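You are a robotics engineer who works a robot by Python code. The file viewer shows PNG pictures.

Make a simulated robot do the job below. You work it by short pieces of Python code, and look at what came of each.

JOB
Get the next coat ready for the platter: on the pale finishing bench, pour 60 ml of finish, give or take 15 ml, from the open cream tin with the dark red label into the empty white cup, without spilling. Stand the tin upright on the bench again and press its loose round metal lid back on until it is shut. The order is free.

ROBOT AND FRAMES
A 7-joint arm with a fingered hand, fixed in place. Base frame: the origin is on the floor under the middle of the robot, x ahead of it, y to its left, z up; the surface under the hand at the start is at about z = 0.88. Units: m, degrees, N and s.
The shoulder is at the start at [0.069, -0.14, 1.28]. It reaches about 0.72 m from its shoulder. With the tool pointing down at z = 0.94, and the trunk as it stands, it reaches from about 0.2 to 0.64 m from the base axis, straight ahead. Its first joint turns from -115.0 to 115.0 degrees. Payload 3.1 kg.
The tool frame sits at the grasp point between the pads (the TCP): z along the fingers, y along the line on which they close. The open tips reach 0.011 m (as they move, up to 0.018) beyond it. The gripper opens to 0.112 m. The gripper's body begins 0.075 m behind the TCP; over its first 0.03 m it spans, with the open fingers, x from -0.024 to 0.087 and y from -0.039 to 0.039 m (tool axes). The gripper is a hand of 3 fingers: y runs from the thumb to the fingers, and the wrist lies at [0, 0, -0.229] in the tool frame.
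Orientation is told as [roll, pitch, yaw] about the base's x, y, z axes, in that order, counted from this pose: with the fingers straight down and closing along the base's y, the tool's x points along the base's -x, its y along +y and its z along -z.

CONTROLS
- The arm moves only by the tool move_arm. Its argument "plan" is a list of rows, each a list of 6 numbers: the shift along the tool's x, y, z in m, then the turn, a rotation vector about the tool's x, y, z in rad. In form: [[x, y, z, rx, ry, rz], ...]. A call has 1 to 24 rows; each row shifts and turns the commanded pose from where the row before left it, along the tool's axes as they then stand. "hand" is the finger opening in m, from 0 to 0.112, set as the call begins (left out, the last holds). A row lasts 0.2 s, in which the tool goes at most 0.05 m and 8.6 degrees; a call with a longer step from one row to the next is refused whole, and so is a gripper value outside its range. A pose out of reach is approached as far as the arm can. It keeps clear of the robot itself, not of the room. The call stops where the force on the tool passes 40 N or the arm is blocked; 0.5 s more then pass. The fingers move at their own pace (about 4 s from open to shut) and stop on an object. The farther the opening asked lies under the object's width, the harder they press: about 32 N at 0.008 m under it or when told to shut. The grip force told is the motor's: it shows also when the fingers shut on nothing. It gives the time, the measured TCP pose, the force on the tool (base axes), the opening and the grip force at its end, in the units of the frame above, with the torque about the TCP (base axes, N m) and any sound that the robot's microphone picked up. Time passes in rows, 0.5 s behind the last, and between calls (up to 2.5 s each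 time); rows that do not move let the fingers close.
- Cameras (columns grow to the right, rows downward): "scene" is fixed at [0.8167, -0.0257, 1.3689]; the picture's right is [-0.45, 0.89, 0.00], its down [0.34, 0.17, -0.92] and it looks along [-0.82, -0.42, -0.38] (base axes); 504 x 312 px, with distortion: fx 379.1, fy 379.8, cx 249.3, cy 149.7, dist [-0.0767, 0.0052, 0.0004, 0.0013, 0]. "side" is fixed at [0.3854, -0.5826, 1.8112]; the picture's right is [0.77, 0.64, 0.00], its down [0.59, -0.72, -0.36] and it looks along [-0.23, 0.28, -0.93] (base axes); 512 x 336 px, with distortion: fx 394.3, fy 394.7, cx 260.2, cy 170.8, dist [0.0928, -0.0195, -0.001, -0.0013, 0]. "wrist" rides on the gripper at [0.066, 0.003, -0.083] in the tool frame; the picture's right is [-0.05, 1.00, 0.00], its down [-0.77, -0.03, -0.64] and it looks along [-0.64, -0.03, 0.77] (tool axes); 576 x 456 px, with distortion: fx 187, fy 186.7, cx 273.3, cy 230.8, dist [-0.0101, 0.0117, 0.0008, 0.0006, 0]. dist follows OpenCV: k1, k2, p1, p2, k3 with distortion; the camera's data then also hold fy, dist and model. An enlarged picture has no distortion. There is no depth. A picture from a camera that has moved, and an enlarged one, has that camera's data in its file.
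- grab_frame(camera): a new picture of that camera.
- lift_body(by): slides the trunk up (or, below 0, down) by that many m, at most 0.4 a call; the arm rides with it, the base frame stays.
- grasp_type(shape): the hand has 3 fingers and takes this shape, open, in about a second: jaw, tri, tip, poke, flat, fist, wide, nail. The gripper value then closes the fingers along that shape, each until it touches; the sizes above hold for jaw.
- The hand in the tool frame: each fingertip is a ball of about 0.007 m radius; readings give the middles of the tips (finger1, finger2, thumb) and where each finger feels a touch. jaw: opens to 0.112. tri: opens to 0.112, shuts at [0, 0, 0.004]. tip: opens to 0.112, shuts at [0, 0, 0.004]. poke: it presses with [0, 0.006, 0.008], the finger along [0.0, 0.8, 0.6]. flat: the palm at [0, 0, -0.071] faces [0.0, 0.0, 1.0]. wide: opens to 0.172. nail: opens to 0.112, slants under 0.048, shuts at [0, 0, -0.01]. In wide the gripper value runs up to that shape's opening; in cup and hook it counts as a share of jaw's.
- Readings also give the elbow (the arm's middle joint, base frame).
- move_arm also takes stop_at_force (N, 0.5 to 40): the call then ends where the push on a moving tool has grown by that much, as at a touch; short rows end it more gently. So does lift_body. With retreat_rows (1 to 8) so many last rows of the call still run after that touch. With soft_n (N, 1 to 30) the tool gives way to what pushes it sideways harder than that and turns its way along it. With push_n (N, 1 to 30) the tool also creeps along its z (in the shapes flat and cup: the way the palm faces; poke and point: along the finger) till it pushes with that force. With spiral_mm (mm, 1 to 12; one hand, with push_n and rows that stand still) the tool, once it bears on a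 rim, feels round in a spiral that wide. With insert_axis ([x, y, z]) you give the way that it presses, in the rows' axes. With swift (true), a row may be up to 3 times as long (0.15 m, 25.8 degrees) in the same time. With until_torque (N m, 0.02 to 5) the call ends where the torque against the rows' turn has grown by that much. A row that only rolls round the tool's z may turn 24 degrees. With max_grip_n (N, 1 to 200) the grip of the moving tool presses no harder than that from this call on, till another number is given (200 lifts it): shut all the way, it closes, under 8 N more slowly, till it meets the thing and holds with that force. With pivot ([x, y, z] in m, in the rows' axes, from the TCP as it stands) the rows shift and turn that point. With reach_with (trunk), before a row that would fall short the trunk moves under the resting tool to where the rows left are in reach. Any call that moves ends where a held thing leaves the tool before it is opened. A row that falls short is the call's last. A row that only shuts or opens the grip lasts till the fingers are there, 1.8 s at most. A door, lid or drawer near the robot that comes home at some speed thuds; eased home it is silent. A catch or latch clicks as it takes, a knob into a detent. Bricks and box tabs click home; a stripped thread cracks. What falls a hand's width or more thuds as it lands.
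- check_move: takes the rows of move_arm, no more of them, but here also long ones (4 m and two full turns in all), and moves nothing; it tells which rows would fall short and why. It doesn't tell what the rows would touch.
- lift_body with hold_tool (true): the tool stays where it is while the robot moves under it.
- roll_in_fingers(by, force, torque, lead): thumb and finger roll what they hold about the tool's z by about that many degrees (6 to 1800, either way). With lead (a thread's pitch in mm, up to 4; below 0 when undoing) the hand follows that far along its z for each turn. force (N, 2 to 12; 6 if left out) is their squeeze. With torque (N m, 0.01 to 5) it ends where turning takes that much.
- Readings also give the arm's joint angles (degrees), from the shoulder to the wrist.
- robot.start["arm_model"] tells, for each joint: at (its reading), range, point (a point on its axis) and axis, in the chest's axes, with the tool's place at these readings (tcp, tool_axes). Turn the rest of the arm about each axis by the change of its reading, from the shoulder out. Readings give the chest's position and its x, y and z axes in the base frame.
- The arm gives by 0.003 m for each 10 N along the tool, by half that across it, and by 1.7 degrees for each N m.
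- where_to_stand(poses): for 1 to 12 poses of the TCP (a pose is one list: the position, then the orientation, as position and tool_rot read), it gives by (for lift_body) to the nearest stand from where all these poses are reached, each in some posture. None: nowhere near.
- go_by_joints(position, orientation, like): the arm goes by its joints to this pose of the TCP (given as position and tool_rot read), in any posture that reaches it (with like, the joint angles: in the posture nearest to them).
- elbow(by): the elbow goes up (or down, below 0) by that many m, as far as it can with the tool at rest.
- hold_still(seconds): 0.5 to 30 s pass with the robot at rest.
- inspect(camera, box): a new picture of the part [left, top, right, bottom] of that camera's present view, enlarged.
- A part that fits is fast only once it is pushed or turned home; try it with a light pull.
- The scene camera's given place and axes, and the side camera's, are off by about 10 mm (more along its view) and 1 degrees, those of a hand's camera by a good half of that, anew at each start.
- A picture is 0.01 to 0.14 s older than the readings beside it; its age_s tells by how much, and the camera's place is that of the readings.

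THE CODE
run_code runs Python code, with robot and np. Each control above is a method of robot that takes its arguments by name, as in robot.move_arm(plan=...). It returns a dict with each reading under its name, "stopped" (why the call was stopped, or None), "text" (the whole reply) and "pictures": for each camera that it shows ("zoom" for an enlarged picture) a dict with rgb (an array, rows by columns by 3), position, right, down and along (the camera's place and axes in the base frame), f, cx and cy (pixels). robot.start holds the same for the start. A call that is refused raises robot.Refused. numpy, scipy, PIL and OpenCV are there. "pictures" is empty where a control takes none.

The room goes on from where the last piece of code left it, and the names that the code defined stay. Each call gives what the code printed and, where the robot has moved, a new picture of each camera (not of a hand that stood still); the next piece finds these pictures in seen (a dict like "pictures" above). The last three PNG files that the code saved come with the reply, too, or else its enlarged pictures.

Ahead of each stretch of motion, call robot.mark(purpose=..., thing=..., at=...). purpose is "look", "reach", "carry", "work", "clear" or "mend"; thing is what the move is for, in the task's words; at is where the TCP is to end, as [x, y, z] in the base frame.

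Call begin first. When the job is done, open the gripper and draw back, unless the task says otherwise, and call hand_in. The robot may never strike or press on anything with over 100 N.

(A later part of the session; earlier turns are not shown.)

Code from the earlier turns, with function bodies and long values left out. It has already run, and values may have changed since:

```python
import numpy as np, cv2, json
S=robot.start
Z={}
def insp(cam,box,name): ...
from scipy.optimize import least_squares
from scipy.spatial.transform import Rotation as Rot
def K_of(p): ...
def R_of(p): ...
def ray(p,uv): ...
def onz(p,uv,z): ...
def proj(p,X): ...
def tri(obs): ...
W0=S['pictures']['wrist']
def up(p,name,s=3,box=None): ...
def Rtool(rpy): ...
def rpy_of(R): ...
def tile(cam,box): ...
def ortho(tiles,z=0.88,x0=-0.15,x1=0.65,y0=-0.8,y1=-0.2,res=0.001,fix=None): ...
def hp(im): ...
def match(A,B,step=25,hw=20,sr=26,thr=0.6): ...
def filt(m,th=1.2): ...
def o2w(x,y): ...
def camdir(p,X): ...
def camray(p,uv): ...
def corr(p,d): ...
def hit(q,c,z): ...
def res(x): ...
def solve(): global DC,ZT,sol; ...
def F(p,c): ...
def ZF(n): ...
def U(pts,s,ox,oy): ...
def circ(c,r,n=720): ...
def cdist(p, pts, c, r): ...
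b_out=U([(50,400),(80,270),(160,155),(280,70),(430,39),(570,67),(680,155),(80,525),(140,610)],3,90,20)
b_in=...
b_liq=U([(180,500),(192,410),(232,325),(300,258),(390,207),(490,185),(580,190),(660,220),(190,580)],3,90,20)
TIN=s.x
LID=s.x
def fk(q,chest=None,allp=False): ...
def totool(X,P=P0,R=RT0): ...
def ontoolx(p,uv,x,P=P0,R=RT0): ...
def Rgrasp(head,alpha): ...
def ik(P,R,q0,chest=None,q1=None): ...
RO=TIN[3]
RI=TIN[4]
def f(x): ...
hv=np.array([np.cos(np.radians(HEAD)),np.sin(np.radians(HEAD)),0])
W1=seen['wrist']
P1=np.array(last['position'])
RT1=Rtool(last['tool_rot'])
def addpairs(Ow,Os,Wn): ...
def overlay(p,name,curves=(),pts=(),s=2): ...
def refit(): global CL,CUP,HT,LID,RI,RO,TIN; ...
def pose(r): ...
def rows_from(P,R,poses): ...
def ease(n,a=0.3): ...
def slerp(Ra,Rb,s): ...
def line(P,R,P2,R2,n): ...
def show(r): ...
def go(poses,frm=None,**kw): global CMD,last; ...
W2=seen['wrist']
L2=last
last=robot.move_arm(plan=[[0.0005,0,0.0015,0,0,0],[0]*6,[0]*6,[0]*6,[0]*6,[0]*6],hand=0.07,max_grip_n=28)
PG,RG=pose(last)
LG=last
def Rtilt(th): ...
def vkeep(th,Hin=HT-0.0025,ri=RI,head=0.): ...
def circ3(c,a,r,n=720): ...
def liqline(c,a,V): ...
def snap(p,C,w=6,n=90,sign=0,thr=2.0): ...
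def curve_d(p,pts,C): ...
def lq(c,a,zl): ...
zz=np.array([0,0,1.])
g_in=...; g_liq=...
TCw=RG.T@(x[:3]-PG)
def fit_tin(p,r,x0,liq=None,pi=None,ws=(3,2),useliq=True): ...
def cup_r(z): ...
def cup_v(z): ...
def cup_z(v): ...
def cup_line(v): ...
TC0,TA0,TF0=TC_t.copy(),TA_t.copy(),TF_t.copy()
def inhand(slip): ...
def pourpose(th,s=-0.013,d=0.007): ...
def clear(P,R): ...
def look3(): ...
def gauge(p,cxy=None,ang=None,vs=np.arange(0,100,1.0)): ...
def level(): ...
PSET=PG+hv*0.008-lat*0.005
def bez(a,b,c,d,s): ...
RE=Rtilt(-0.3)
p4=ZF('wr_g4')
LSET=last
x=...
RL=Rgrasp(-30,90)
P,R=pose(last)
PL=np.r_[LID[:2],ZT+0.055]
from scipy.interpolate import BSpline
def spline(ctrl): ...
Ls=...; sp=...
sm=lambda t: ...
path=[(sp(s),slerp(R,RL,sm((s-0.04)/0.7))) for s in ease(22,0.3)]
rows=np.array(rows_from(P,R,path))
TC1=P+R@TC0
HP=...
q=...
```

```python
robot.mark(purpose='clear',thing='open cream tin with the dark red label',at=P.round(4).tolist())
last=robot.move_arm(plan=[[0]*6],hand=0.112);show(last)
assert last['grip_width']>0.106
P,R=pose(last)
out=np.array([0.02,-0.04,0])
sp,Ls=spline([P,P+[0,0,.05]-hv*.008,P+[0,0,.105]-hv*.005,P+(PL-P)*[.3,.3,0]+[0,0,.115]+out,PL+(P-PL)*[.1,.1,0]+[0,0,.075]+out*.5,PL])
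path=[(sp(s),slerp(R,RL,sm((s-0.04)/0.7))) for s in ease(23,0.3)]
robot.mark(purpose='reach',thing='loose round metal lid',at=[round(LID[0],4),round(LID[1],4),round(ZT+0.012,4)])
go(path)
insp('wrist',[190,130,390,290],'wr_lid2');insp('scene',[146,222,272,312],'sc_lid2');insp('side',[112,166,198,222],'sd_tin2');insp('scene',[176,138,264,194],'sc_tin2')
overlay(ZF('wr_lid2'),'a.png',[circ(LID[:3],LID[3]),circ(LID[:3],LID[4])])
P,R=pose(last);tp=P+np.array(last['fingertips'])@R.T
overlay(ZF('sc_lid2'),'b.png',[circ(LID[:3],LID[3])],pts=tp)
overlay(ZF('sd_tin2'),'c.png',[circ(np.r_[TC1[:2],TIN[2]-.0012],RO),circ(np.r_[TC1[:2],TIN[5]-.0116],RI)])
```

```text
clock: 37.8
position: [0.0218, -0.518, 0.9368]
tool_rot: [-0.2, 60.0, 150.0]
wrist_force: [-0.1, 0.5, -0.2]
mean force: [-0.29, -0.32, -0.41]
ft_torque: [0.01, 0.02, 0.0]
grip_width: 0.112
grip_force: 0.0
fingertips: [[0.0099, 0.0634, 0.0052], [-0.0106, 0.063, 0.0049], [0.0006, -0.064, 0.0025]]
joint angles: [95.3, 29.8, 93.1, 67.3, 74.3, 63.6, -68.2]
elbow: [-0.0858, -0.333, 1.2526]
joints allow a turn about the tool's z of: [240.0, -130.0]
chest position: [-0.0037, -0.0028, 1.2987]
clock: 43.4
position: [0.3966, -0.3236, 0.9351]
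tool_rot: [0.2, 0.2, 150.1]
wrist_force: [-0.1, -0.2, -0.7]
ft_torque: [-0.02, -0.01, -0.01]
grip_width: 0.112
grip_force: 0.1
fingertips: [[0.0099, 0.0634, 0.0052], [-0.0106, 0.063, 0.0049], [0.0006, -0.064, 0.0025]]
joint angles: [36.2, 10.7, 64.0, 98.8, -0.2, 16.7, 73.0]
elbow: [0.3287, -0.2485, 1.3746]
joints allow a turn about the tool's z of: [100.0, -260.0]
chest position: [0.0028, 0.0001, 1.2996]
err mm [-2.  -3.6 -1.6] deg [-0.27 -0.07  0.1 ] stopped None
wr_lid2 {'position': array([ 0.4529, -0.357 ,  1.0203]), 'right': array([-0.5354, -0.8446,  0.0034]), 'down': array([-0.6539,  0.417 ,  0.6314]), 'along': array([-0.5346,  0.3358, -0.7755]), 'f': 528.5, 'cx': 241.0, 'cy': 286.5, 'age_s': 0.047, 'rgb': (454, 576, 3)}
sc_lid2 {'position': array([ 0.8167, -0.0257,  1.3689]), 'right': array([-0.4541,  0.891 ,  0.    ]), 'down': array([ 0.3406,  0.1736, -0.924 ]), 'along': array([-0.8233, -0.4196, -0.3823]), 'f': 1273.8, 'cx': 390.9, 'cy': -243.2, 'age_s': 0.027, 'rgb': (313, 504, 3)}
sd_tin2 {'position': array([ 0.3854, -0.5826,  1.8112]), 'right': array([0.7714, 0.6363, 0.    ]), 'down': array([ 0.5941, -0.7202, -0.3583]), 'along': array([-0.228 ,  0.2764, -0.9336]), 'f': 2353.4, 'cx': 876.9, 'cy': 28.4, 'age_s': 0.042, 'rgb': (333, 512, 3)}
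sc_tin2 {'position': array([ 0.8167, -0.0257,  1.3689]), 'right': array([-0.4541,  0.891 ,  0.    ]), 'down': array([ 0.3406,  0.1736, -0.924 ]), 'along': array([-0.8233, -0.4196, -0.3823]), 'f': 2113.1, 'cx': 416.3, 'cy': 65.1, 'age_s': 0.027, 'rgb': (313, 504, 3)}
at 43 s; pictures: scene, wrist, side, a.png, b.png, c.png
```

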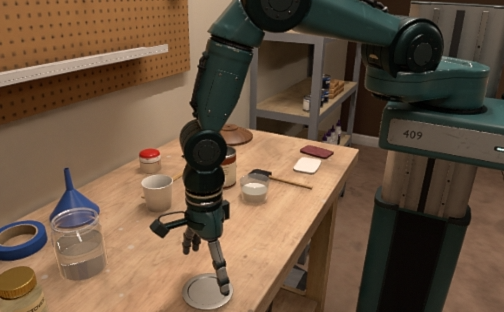

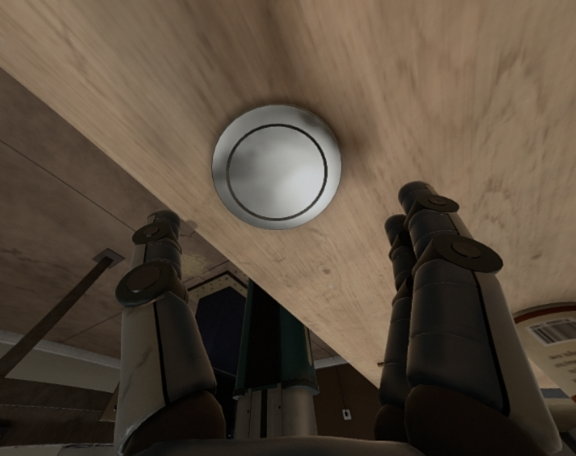

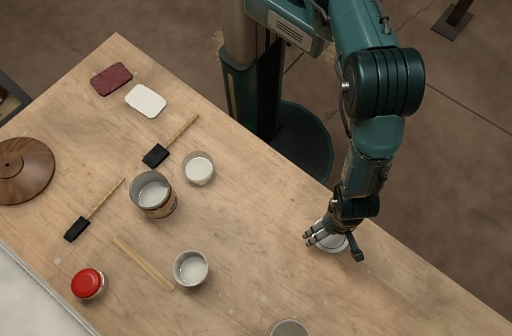

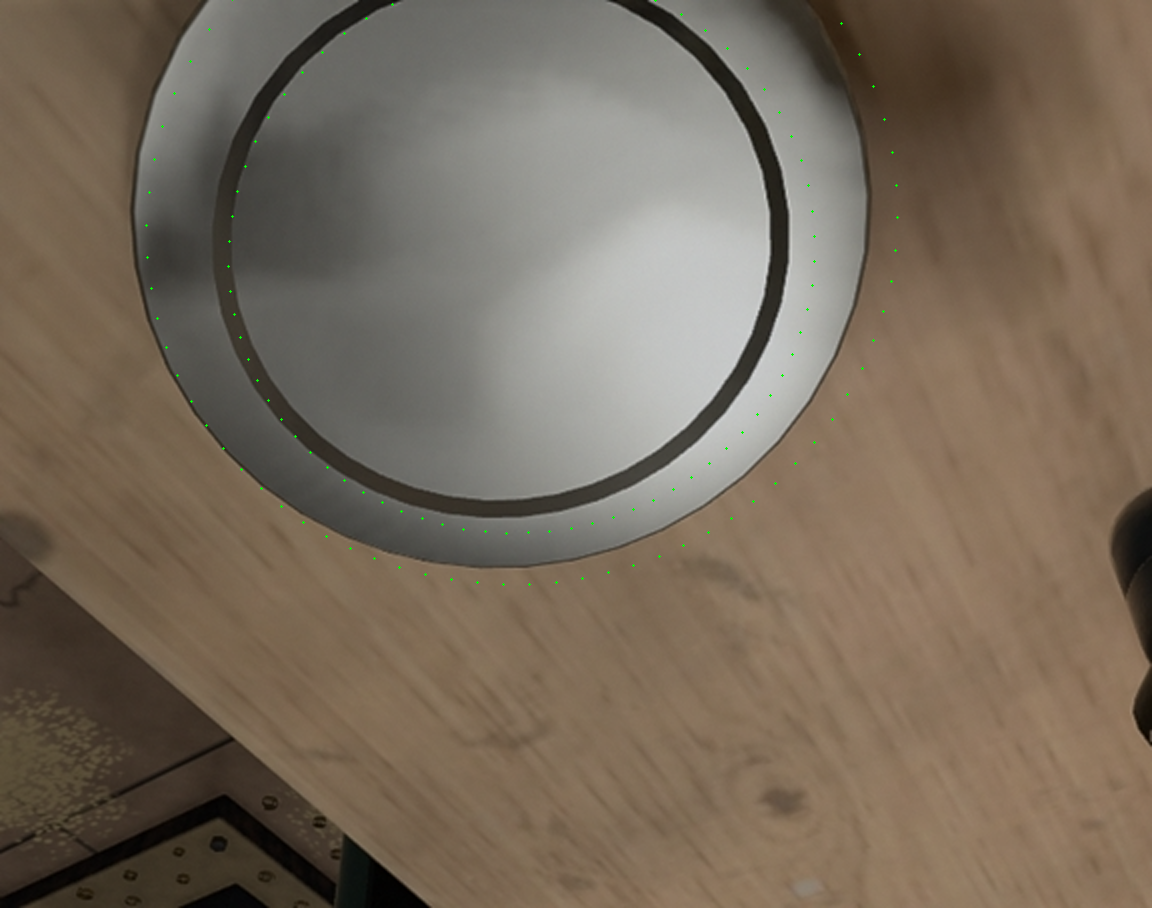

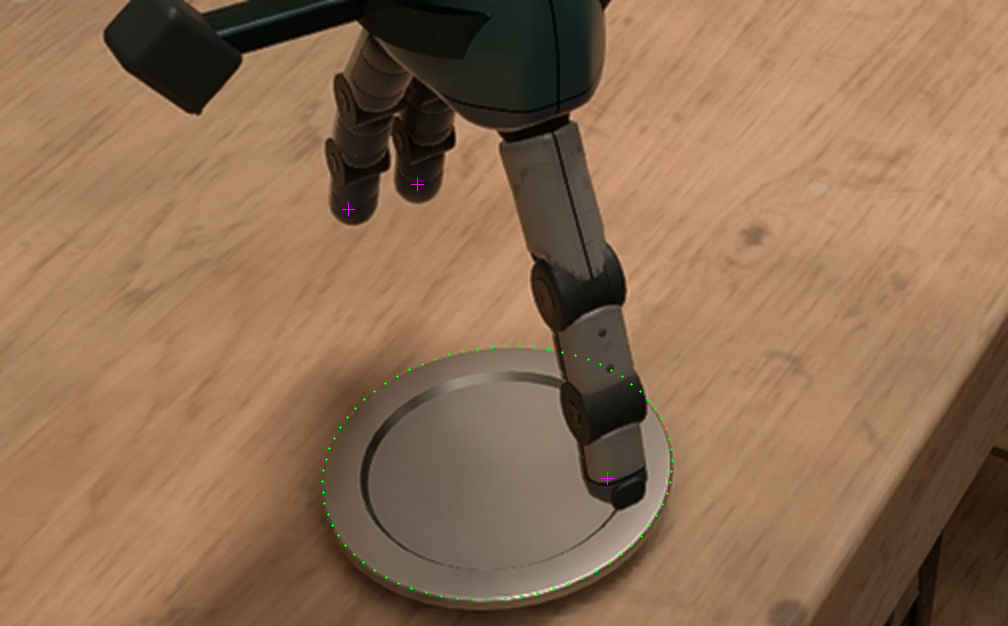

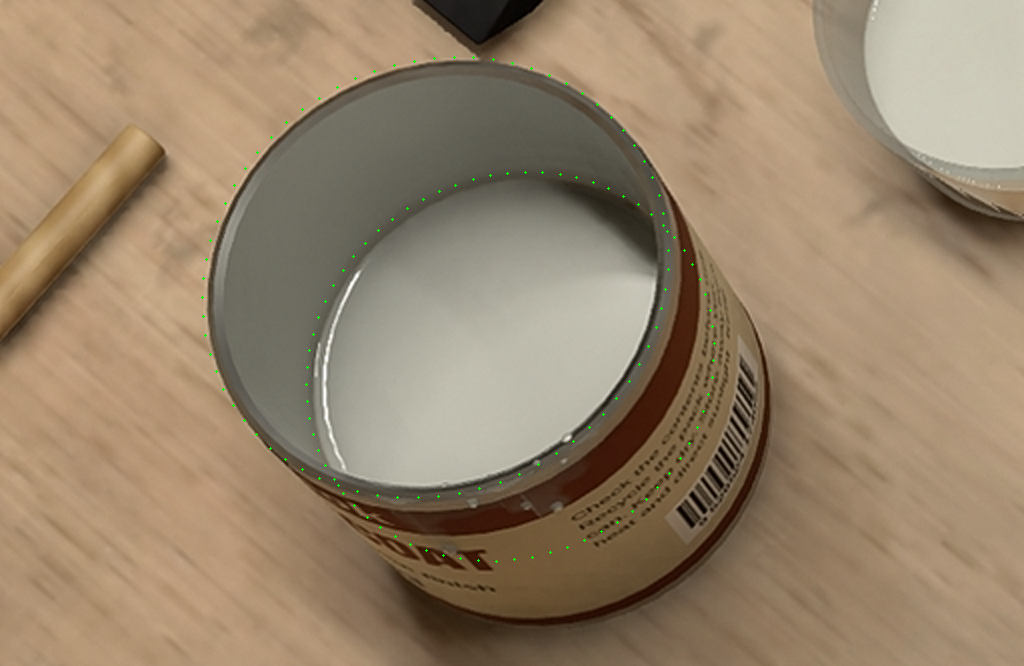

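```python
L3=last;W3=seen['wrist']
obs=[(S,W0),(dict(position=P1,tool_rot=rpy_of(RT1)),W1),(L2,W2),(LG,Z['wr_g']),(LSET,Z['wr_g4']),(L3,W3),(dict(position=[0.0277,-0.5193,0.9676],tool_rot=[-0.3,59.9,150.0]),Z['wr_g2']),(dict(position=[0.0217,-0.52,0.9457],tool_rot=[-0.1,58.1,150.1]),Z['wr_g3'])]
tt=[];rr=[]
for r_,w_ in obs:
    P,R=pose(r_);w=F(w_,'wrist');tt.append(R.T@(w['position']-P));rr.append(R.T@R_of(w))
print(np.array(tt));HE_t=np.mean(tt,0);HE_R=Rot.from_matrix(rr).mean().as_matrix();print(HE_t,np.degrees((Rot.from_matrix(rr)*Rot.from_matrix(HE_R).inv()).as_rotvec()).round(2))
def WT(p,P=np.zeros(3),R=np.eye(3)):
    q=dict(p);q['position']=P+R@HE_t;q['right'],q['down'],q['along']=(R@HE_R).T;return q
Z['wr_lid2']=tile('wrist',[180,90,380,248]);pl=WT(Z['wr_lid2'])
P,R=pose(last)
w3=WT(W3)
e=np.array([(212,167),(277,229.5),(341.5,165),(277,103.5)])
s=least_squares(lambda x:cdist(w3,e,x,LID[3]),[0,0,0.046],x_scale=.01);x=s.x
for w in(3,2):
    e2=snap(pl,circ(x-[0,0,.0002],LID[4]),w,sign=1)
    s=least_squares(lambda x:cdist(pl,e2,x,LID[4]),x,x_scale=.01,loss='soft_l1');x=s.x
print('lid in tool by wrist',x,np.median(abs(s.fun)),' by readings',R.T@(LID[:3]-P));LIDt=x
# tin in tool frame at grip, by wrist
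pg=WT(Z['wr_g'],PG,RG)
s=least_squares(lambda x:np.r_[curve_d(pg,g_in,circ3(x[:3]-zz*.0012,zz,RI)),curve_d(pg,g_liq,lq(x[:3],zz,x[3]))],np.r_[TIN[:3],TIN[5]],x_scale=.01,loss='cauchy');print('tin in tool',RG.T@(s.x[:3]-PG),TC0)
# tin's new place from the side camera
sd2=ZF('sd_tin2')
t_out=U([(208,310),(230,205),(300,125),(390,73),(470,61),(560,80),(630,135),(225,390),(270,450)],2,0,0)
t_in=U([(224,310),(245,215),(310,138),(395,88),(470,75),(550,92),(615,140),(658,250),(635,355),(560,445),(430,487),(330,470),(250,400)],2,0,0)
s=least_squares(lambda x:np.r_[cdist(sd2,t_out,(x[0],x[1],TIN[2]-.0012),RO),cdist(sd2,t_in,(x[0],x[1],TIN[2]-.0012),RI)],TC1[:2],x_scale=.01);print('tin now',s.x,s.fun.round(1));TIN2=np.r_[s.x,TIN[2]]
s=least_squares(lambda x:np.r_[cdist(ZF('sd_tin'),b_out,(x[0],x[1],TIN[2]-.0012),RO),cdist(ZF('sd_tin'),b_in,(x[0],x[1],TIN[2]-.0012),RI),cdist(ZF('sd_tin'),b_liq,(x[0],x[1],x[2]),RI)],[0.02,-.51,.93],x_scale=.01);print('tin before (side only)',s.x);zl0=s.x[2]
t_liq=U([(313,385),(325,310),(370,245),(440,198),(530,179),(600,190),(320,440)],2,0,0)
s=least_squares(lambda x:cdist(sd2,t_liq,(TIN2[0],TIN2[1],x[0]),RI),[.92],x_scale=.01);print('level now',s.x,'ml out',np.pi*RI**2*(zl0-s.x[0])*1e6)
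overlay(pl,'a.png',[circ(LIDt,LID[4]),circ(LIDt,LID[3])])
```

```text
[[ 0.0564 -0.0036 -0.075 ]
 [ 0.0575 -0.0041 -0.0775]
 [ 0.0576 -0.0051 -0.0762]
 [ 0.0562 -0.0068 -0.0758]
 [ 0.0577 -0.0049 -0.0749]
 [ 0.0558 -0.0065 -0.0767]
 [ 0.059  -0.0063 -0.0751]
 [ 0.0574 -0.0054 -0.0752]]
[ 0.0572 -0.0053 -0.0758] [[ 0.01  0.05  0.09]
 [ 0.13 -0.11 -0.05]
 [ 0.13  0.08  0.04]
 [-0.14 -0.03  0.08]
 [ 0.06  0.04 -0.06]
 [-0.03  0.14 -0.17]
 [-0.16 -0.09  0.03]
 [-0.   -0.08  0.04]]
lid in tool by wrist [ 0.0013 -0.0058  0.0501] 0.1270301410276523  by readings [-0.0002 -0.0043  0.0462]
tin in tool [ 0.0393 -0.0026 -0.0192] [ 0.0389 -0.0012 -0.0203]
tin now [ 0.0256 -0.5183] [ 0.3  1.2 -1.3  0.3  0.7  1.3  0.4  1.2  0.9  0.6  0.1 -2.  -0.2  1.3  1.8  1.4  0.1 -0.2  1.2 -0.   1.2  1.3]
tin before (side only) [ 0.02   -0.5114  0.9343]
level now [0.9218] ml out 64.36765897528232
at 43 s; pictures: a.png
```

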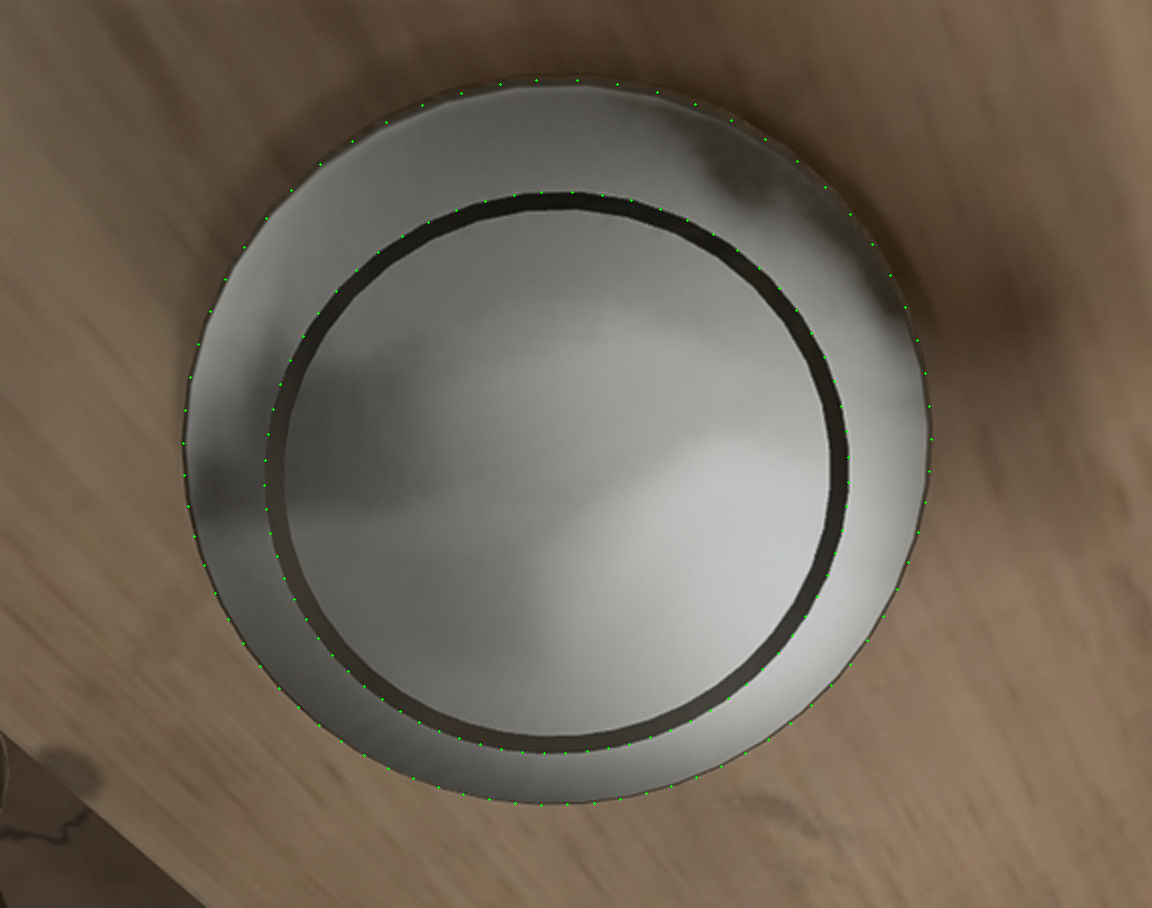

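```python
P,R=pose(last)
c=P+R@[0.0008,-0.0046,0.048];PT=np.r_[c[:2],ZT+0.0115];print(PT)
zs=[0.032,0.020,0.010,0.005,0.003,0.0015,0,-0.0015,-0.003,-0.0045]
fr=[.35,.8,1,1,1,1,1,1,1,1]
path=[(np.r_[(P+(PT-P)*f_)[:2],PT[2]+z],slerp(R,RL,f_)) for z,f_ in zip(zs,fr)]
robot.mark(purpose='reach',thing='loose round metal lid',at=PT.round(4).tolist())
go(path,hand=0.105,stop_at_force=2.5)
def lid_in_tool(x0,name='a.png',free=False):
    Z['wl']=tile('wrist',[150,50,430,272]);pl=WT(Z['wl']);x=np.r_[x0[:3],0,0] if len(x0)==3 else np.array(x0)
    def C(x,r): return circ([0,0,0],r)@Rot.from_rotvec([x[3],x[4],0]).as_matrix().T+x[:3]
    for w in(12,5,2):
        e2=snap(pl,C(x,LID[4]),w,sign=1,n=150)
        s=least_squares(lambda x:np.r_[curve_d(pl,e2,C(x,LID[4])),x[3:]*(1 if free and w<10 else 1e4)],x,x_scale=.01,loss='soft_l1',f_scale=.5);x=s.x
    print('lid in tool',x[:3],np.degrees(x[3:]).round(1),np.median(abs(s.fun)).round(2));overlay(pl,name,[C(x,LID[4]),C(x,LID[3])]);return x
XL=lid_in_tool([0.0005,-0.001,0.006])
insp('scene',[160,255,256,312],'sc_lid3')
```

```text
[ 0.3996 -0.3202  0.8932]
clock: 46.5
position: [0.4026, -0.3183, 0.8905]
tool_rot: [0.0, -0.1, 149.9]
wrist_force: [0.1, -0.8, 1.7]
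ft_torque: [-0.03, 0.04, 0.0]
grip_width: 0.1047
grip_force: 0.1
fingertips: [[0.0108, 0.0591, 0.0036], [-0.0103, 0.0593, 0.0053], [0.0001, -0.0592, 0.0041]]
touch: [[0.0099, 0.059, 0.0103], [-0.0101, 0.0587, 0.0115], [-0.0001, -0.0596, 0.0111]]
joint angles: [35.9, 10.1, 74.5, 90.3, 0.0, 15.2, 74.0]
elbow: [0.3355, -0.2534, 1.3341]
joints allow a turn about the tool's z of: [100.0, -260.0]
chest position: [0.0028, 0.0003, 1.2997]
err mm [3.  1.9 1.8] deg [ 0.05  0.09 -0.1 ] stopped None
lid in tool [-0.0003 -0.      0.0046] [-0.  0.] 0.23
sc_lid3 {'position': array([ 0.8167, -0.0257,  1.3689]), 'right': array([-0.4541,  0.891 ,  0.    ]), 'down': array([ 0.3406,  0.1736, -0.924 ]), 'along': array([-0.8233, -0.4196, -0.3823]), 'f': 1952.8, 'cx': 469.3, 'cy': -541.3, 'age_s': 0.023, 'rgb': (313, 504, 3)}
at 47 s; pictures: scene, wrist, side, a.png, sc_lid3.png
```

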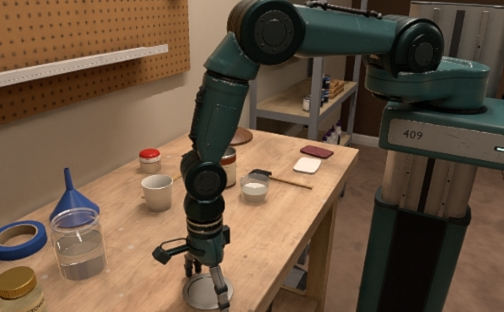

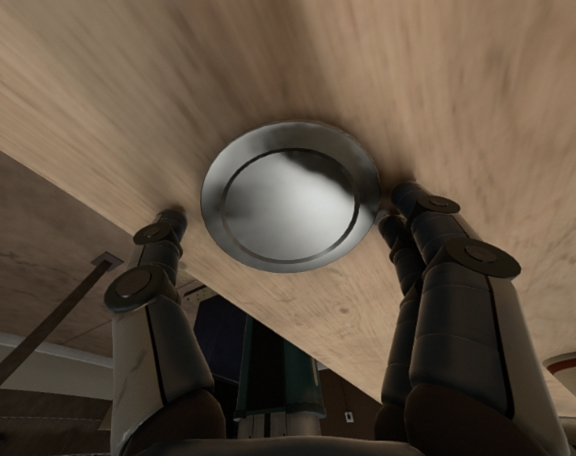

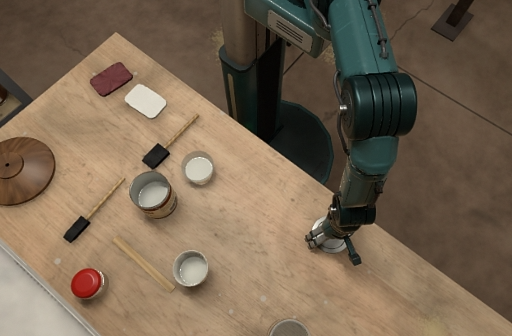

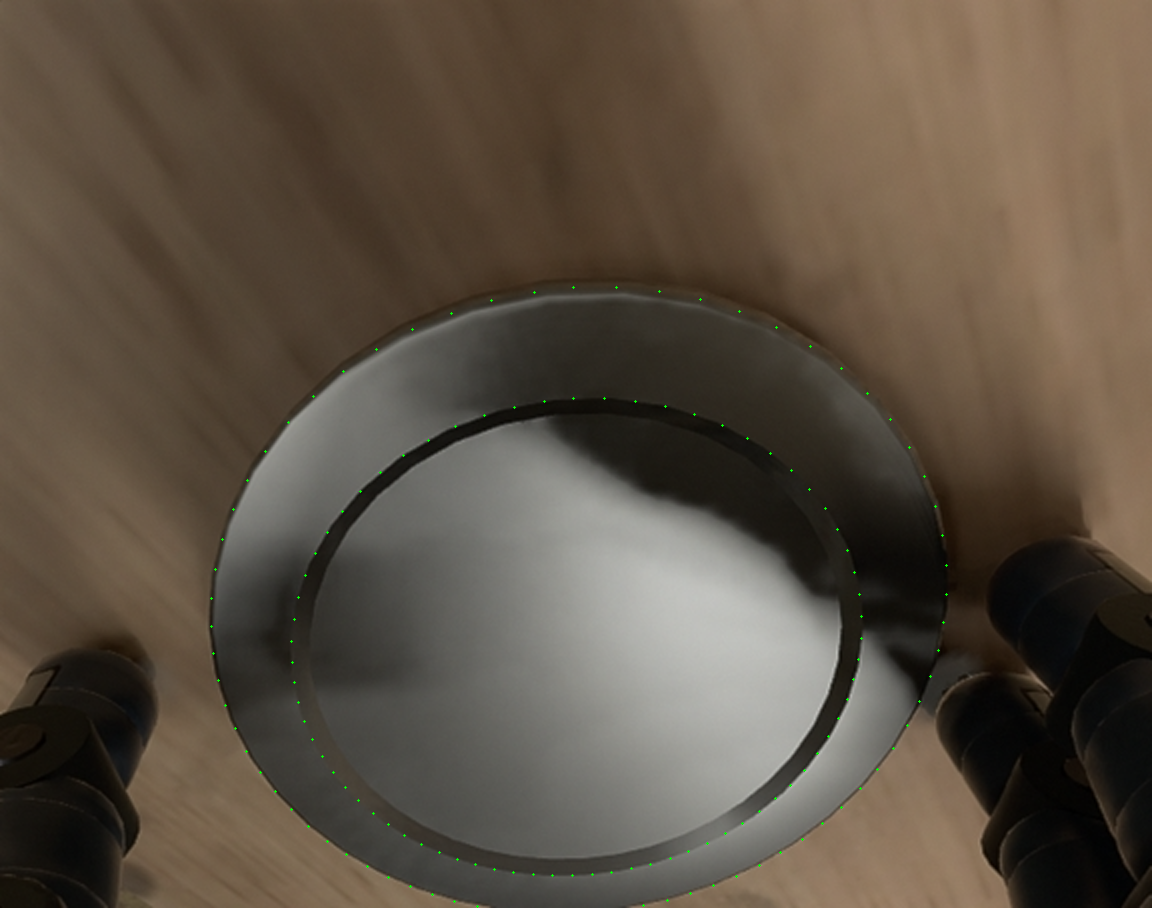

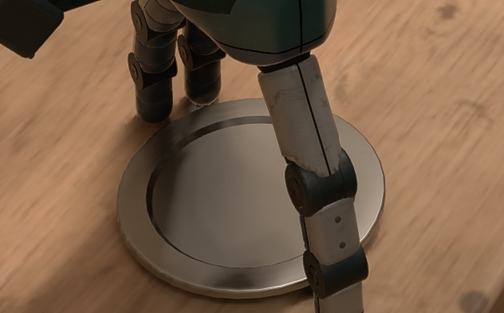

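```python
robot.mark(purpose='reach',thing='loose round metal lid',at=list(last['position']))
last=robot.move_arm(plan=[[0]*6]*5,hand=0.078,max_grip_n=8);show(last)
XL=lid_in_tool(XL[:3],free=True)
```

```text
clock: 48.1
position: [0.4015, -0.3185, 0.8911]
tool_rot: [0.2, -0.1, 150.0]
wrist_force: [-0.9, -1.9, 3.9]
mean force: [-0.23, -0.42, 3.28]
ft_torque: [-0.03, 0.09, 0.02]
grip_width: 0.0883
grip_force: 8.2
fingertips: [[0.0103, 0.0499, 0.0047], [-0.0103, 0.0495, 0.0047], [0.0005, -0.0512, 0.0041]]
touch: [[0.0088, 0.0484, 0.0065], [-0.009, 0.0473, 0.0077], [-0.0001, -0.0453, 0.0055]]
joint angles: [35.7, 10.2, 74.4, 90.3, -0.7, 15.2, 74.7]
elbow: [0.3355, -0.2527, 1.3312]
joints allow a turn about the tool's z of: [100.0, -260.0]
chest position: [0.0023, 0.0003, 1.2996]
lid in tool [-0.0004 -0.002   0.0054] [0.1 0.3] 0.03
at 48 s; pictures: scene, wrist, side, a.png
```

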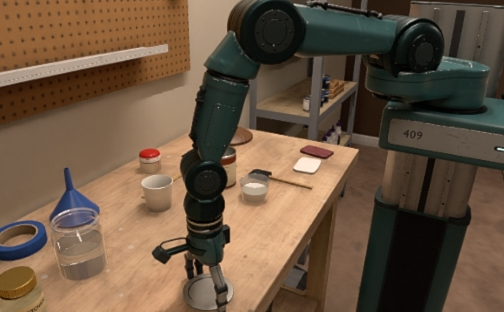

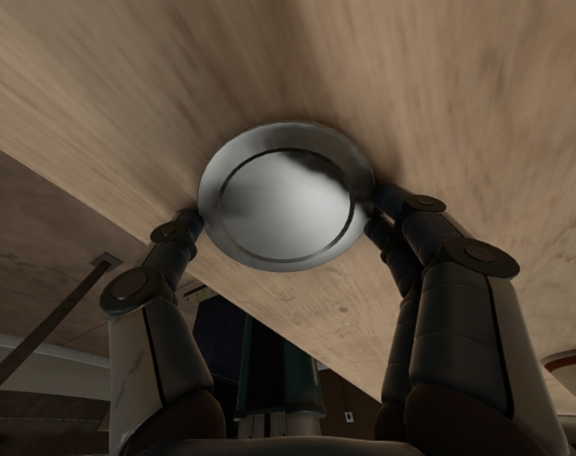

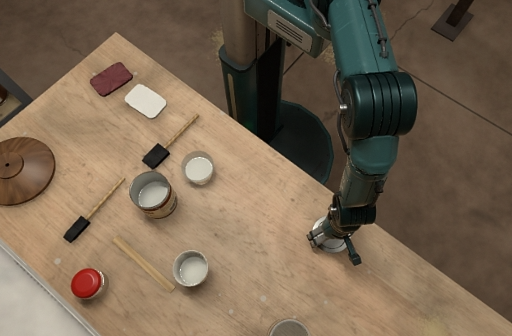

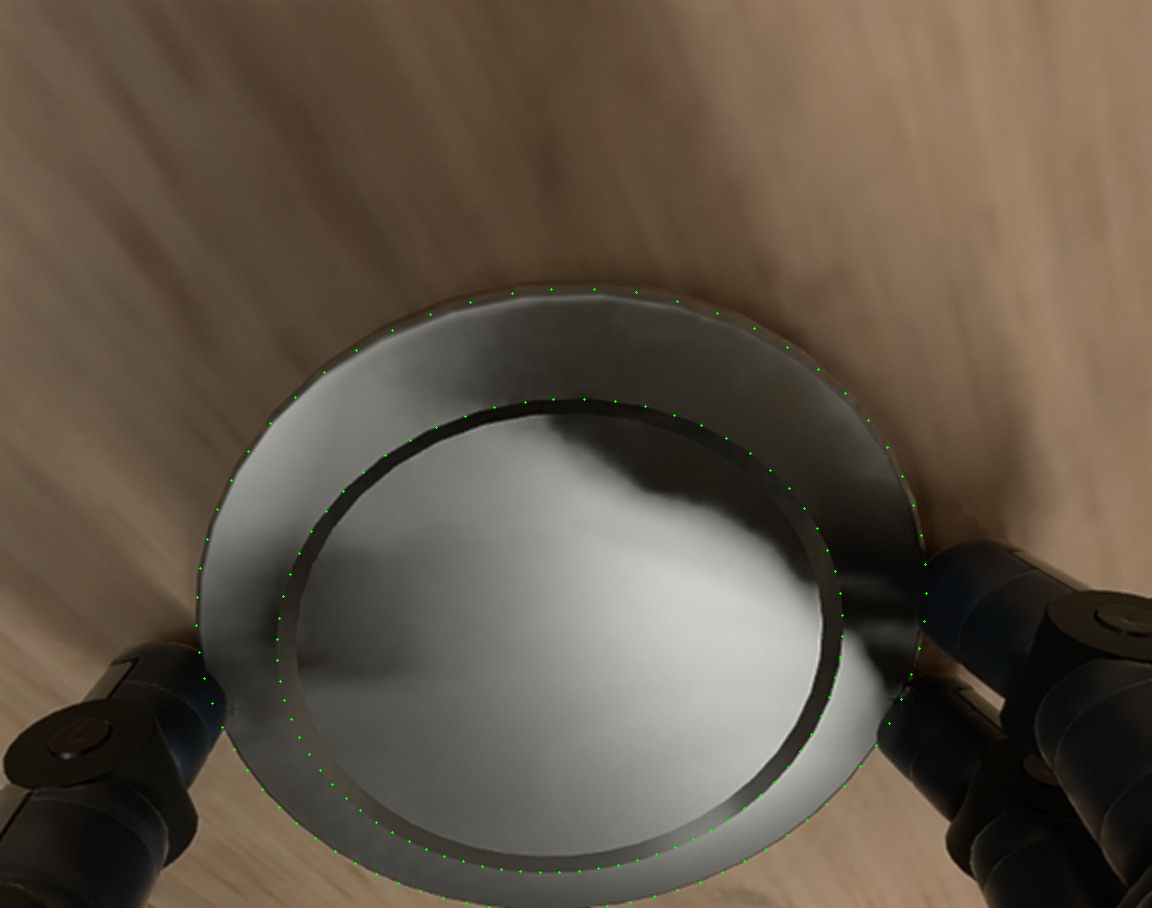

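```python
P,R=pose(last)
PH=np.r_[(TIN2-RL@[XL[0],XL[1]+0.001,0])[:2],TIN[2]+0.040]
robot.mark(purpose='carry',thing='loose round metal lid',at=[round(PH[0],4),round(PH[1],4),round(TIN[2]+0.008,4)])
go([(P+[0,0,z],R) for z in(0.002,0.006,0.013,0.021,0.028)])
XL2=lid_in_tool(XL[:3],free=True)
assert abs(XL2[2]-XL[2])<0.002 and np.abs(XL2[3:]).max()<0.04 and last['grip_width']>0.084
P,R=pose(last)
sp,Ls=spline([P,P+[0,0,.06]+(PH-P)*[.03,.03,0],np.r_[(P+(PH-P)*.4)[:2],1.04]+out*.7,np.r_[(P+(PH-P)*.9)[:2],1.05],PH])
path=[(sp(s),slerp(R,RL,s)) for s in ease(20,0.3)]
print(robot.check_move(plan=rows_from(P,R,path))['text'])
go(path)
XL3=lid_in_tool(XL2[:3],free=True)
insp('side',[100,155,204,223],'sd_h');insp('scene',[170,118,270,194],'sc_h')
up(Z['sd_h'],'b.png',2);up(Z['sc_h'],'c.png',2)
```

```text
clock: 49.4
position: [0.4029, -0.3177, 0.916]
tool_rot: [0.0, -0.1, 150.0]
wrist_force: [0.8, 0.0, -0.7]
ft_torque: [-0.01, 0.0, -0.01]
grip_width: 0.0751
grip_force: 0.1
fingertips: [[0.0103, 0.045, 0.0053], [-0.0101, 0.044, 0.0049], [-0.0003, -0.0463, 0.0043]]
joint angles: [35.4, 10.7, 68.6, 95.1, 0.1, 16.2, 73.9]
elbow: [0.3347, -0.2467, 1.3555]
joints allow a turn about the tool's z of: [100.0, -260.0]
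chest position: [0.0028, 0.0002, 1.2996]
stopped in row 5: the held thing left the tool; the commanded pose is now the measured one
err mm [ 1.4  0.8 -3.1] deg [ 0.17 -0.1  -0.  ] stopped stopped in row 5: the held thing left the tool; the commanded pose is now the measured one
lid in tool [ 0.     -0.0028  0.0083] [-3.2 -0.8] 0.4
Traceback (most recent call last):
  File "code37", line 6, in <module>
    assert abs(XL2[2]-XL[2])<0.002 and np.abs(XL2[3:]).max()<0.04 and last['grip_width']>0.084
           ^^^^^^^^^^^^^^^^^^^^^^^^^^^^^^^^^^^^^^^^^^^^^^^^^^^^^^^^^^^^^^^^^^^^^^^^^^^^^^^^^^^
AssertionError
at 49 s; pictures: scene, wrist, side, a.png
```

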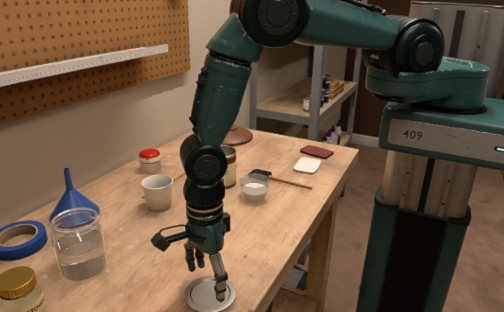

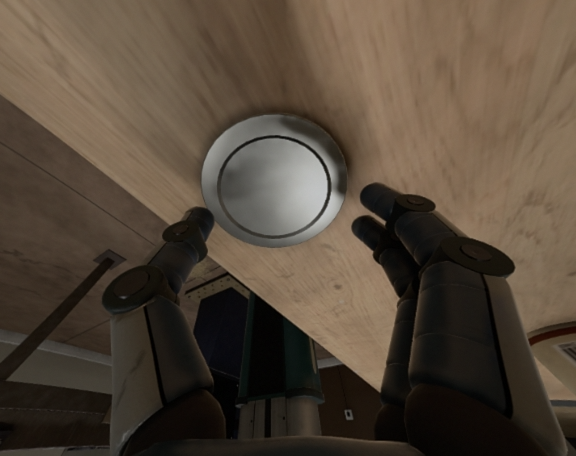

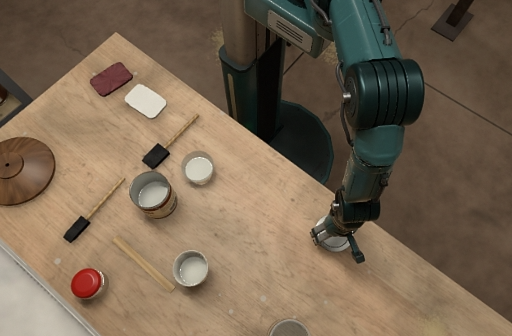

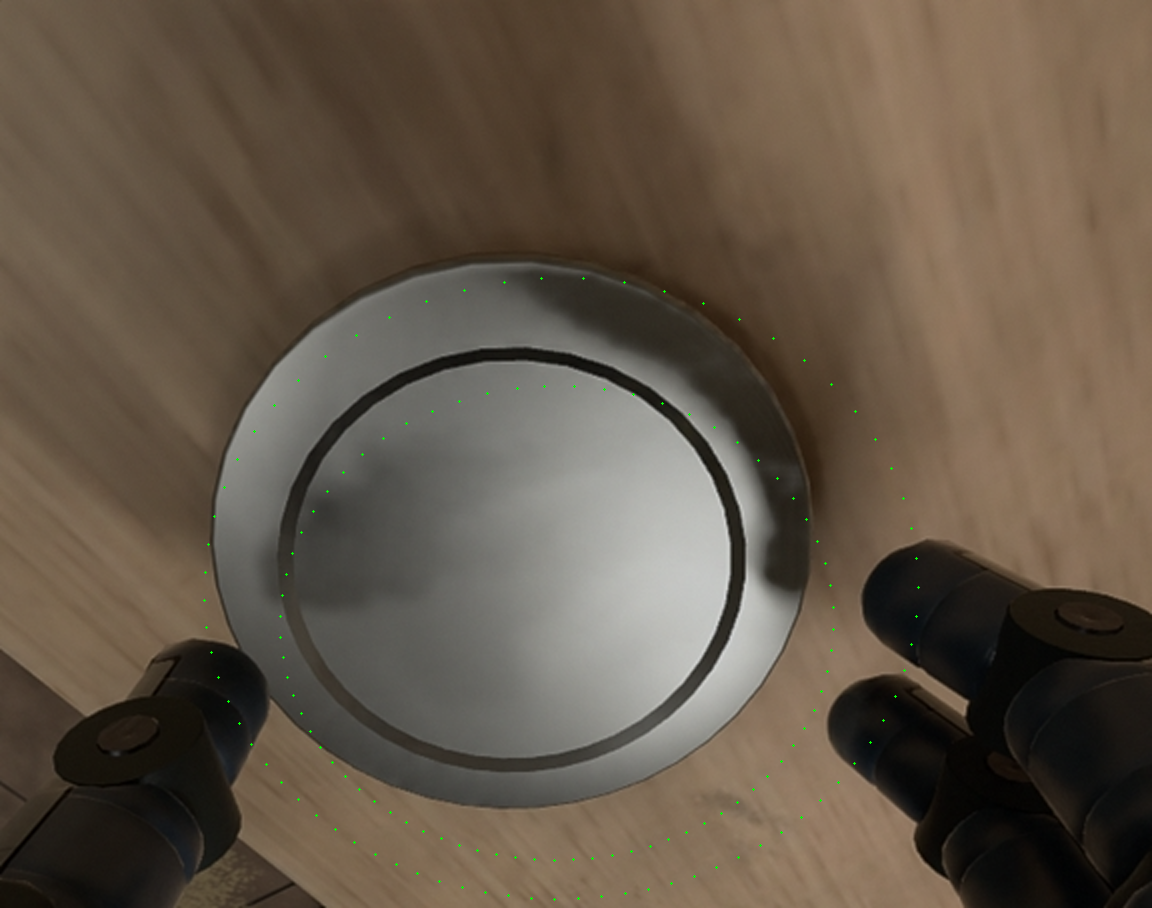

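```python
pl=WT(Z['wl'])
e=U([(277,560),(330,425),(510,347),(680,410),(745,550),(680,705),(510,772),(340,710)],2,0,0)
x=least_squares(lambda x:cdist(pl,e,x,LID[4]),[0,-0.008,0.03],x_scale=.01).x
XL=lid_in_tool(x,free=True)
P,R=pose(last);print(P+R@XL[:3])
insp('scene',[172,262,252,312],'sc_lid4');up(Z['sc_lid4'],'b.png',2)
insp('side',[292,208,378,264],'sd_lid4')
```

```text
lid in tool [-0.0006 -0.0079  0.0302] [0.  0.3] 0.02
[ 0.4063 -0.3105  0.8858]
sc_lid4 {'position': array([ 0.8167, -0.0257,  1.3689]), 'right': array([-0.4541,  0.891 ,  0.    ]), 'down': array([ 0.3406,  0.1736, -0.924 ]), 'along': array([-0.8233, -0.4196, -0.3823]), 'f': 2272.4, 'cx': 480.0, 'cy': -676.1, 'age_s': 0.053, 'rgb': (313, 504, 3)}
sd_lid4 {'position': array([ 0.3854, -0.5826,  1.8112]), 'right': array([0.7714, 0.6363, 0.    ]), 'down': array([ 0.5941, -0.7202, -0.3583]), 'along': array([-0.228 ,  0.2764, -0.9336]), 'f': 2353.4, 'cx': -187.5, 'cy': -220.3, 'age_s': 0.034, 'rgb': (333, 512, 3)}
at 49 s; pictures: sc_lid4.png, b.png, sd_lid4.png
```

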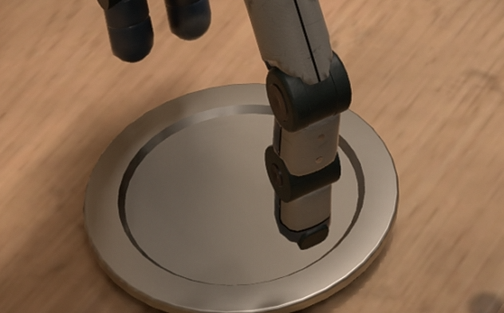

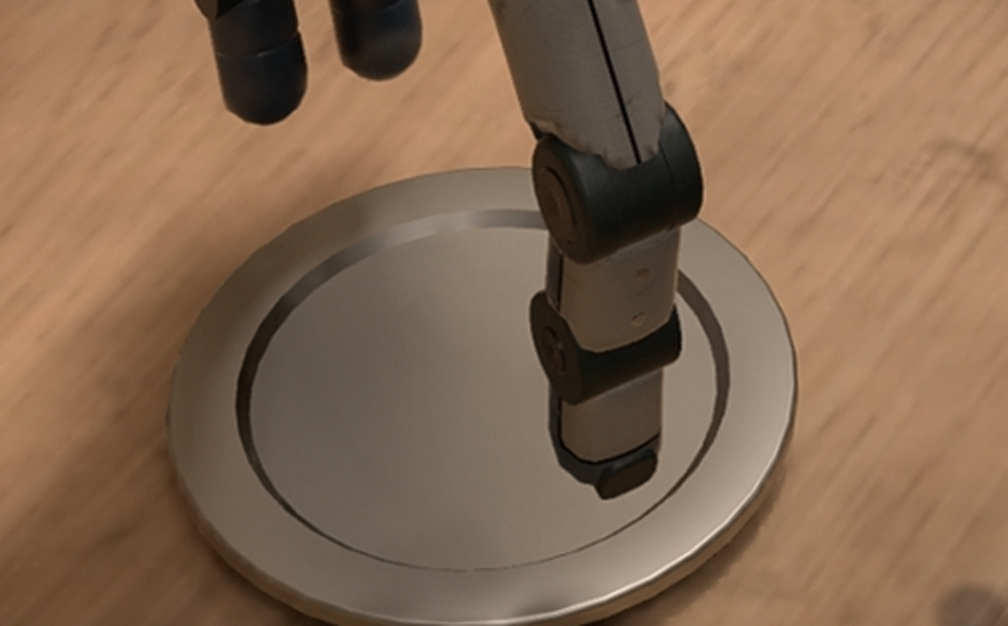

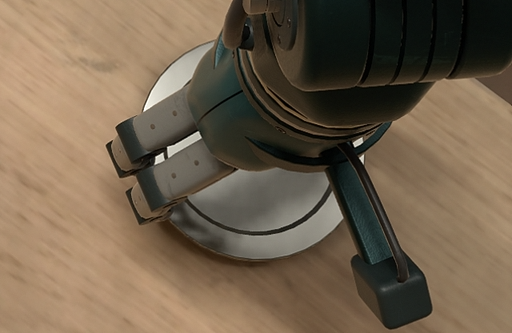

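```python
P,R=pose(last)
RT=R@Rot.from_rotvec([-0.016,0,0]).as_matrix()
dz=[.001,.003,.006,.009,.012,.015,.019,.022,.0235,.025,.0262]
fr=[.1,.35,.65,.9,1,1,1,1,1,1,1]
path=[(P+R@[-0.0004*f_,-0.0062*f_,z],slerp(R,RT,f_)) for z,f_ in zip(dz,fr)]
robot.mark(purpose='mend',thing='loose round metal lid',at=path[-1][0].round(4).tolist())
go(path,hand=0.104,stop_at_force=3)
XL=lid_in_tool([0,-0.0015,0.005],free=True)
assert abs(XL[1]+0.002)<0.004 and XL[2]<0.008
last=robot.move_arm(plan=[[0]*6]*5,hand=0.078,max_grip_n=5,push_n=3);show(last)
XL=lid_in_tool(XL[:3],'b.png',free=True)
```

```text
clock: 52.0
position: [0.404, -0.3105, 0.891]
tool_rot: [0.7, 0.0, 149.9]
wrist_force: [0.4, 0.0, 0.0]
ft_torque: [0.06, -0.02, 0.0]
grip_width: 0.1047
grip_force: 0.1
fingertips: [[0.0095, 0.0585, 0.0047], [-0.0098, 0.059, 0.0047], [0.0005, -0.0583, 0.0034]]
touch: [-, -, [0.0, -0.0608, 0.0103]]
joint angles: [34.2, 10.7, 74.1, 91.6, -2.3, 14.1, 77.3]
elbow: [0.3417, -0.2446, 1.3311]
joints allow a turn about the tool's z of: [100.0, -260.0]
chest position: [0.0028, 0.0002, 1.2996]
err mm [-1.6  1.6  1.2] deg [ 0.14 -0.2  -0.1 ] stopped None
lid in tool [ 0.0003 -0.0008  0.0047] [0.7 0.3] 0.05
clock: 53.5
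position: [0.4048, -0.3096, 0.8909]
tool_rot: [0.7, -0.1, 150.0]
wrist_force: [-0.8, -0.4, 3.2]
mean force: [-0.67, -0.35, 3.43]
ft_torque: [0.04, -0.02, 0.02]
grip_width: 0.0888
grip_force: 5.3
fingertips: [[0.0102, 0.05, 0.0047], [-0.0102, 0.0503, 0.0051], [0.0002, -0.0524, 0.0044]]
touch: [[0.0084, 0.0442, 0.005], [-0.0088, 0.0503, 0.0091], [-0.0006, -0.0482, 0.0063]]
joint angles: [34.2, 10.7, 74.1, 91.5, -2.4, 14.3, 77.3]
elbow: [0.3427, -0.2465, 1.3337]
joints allow a turn about the tool's z of: [100.0, -260.0]
chest position: [0.0024, 0.0004, 1.2996]
lid in tool [ 0.0003 -0.0026  0.0052] [0.6 0.3] 0.01
at 54 s; pictures: scene, wrist, side, a.png, b.png
```

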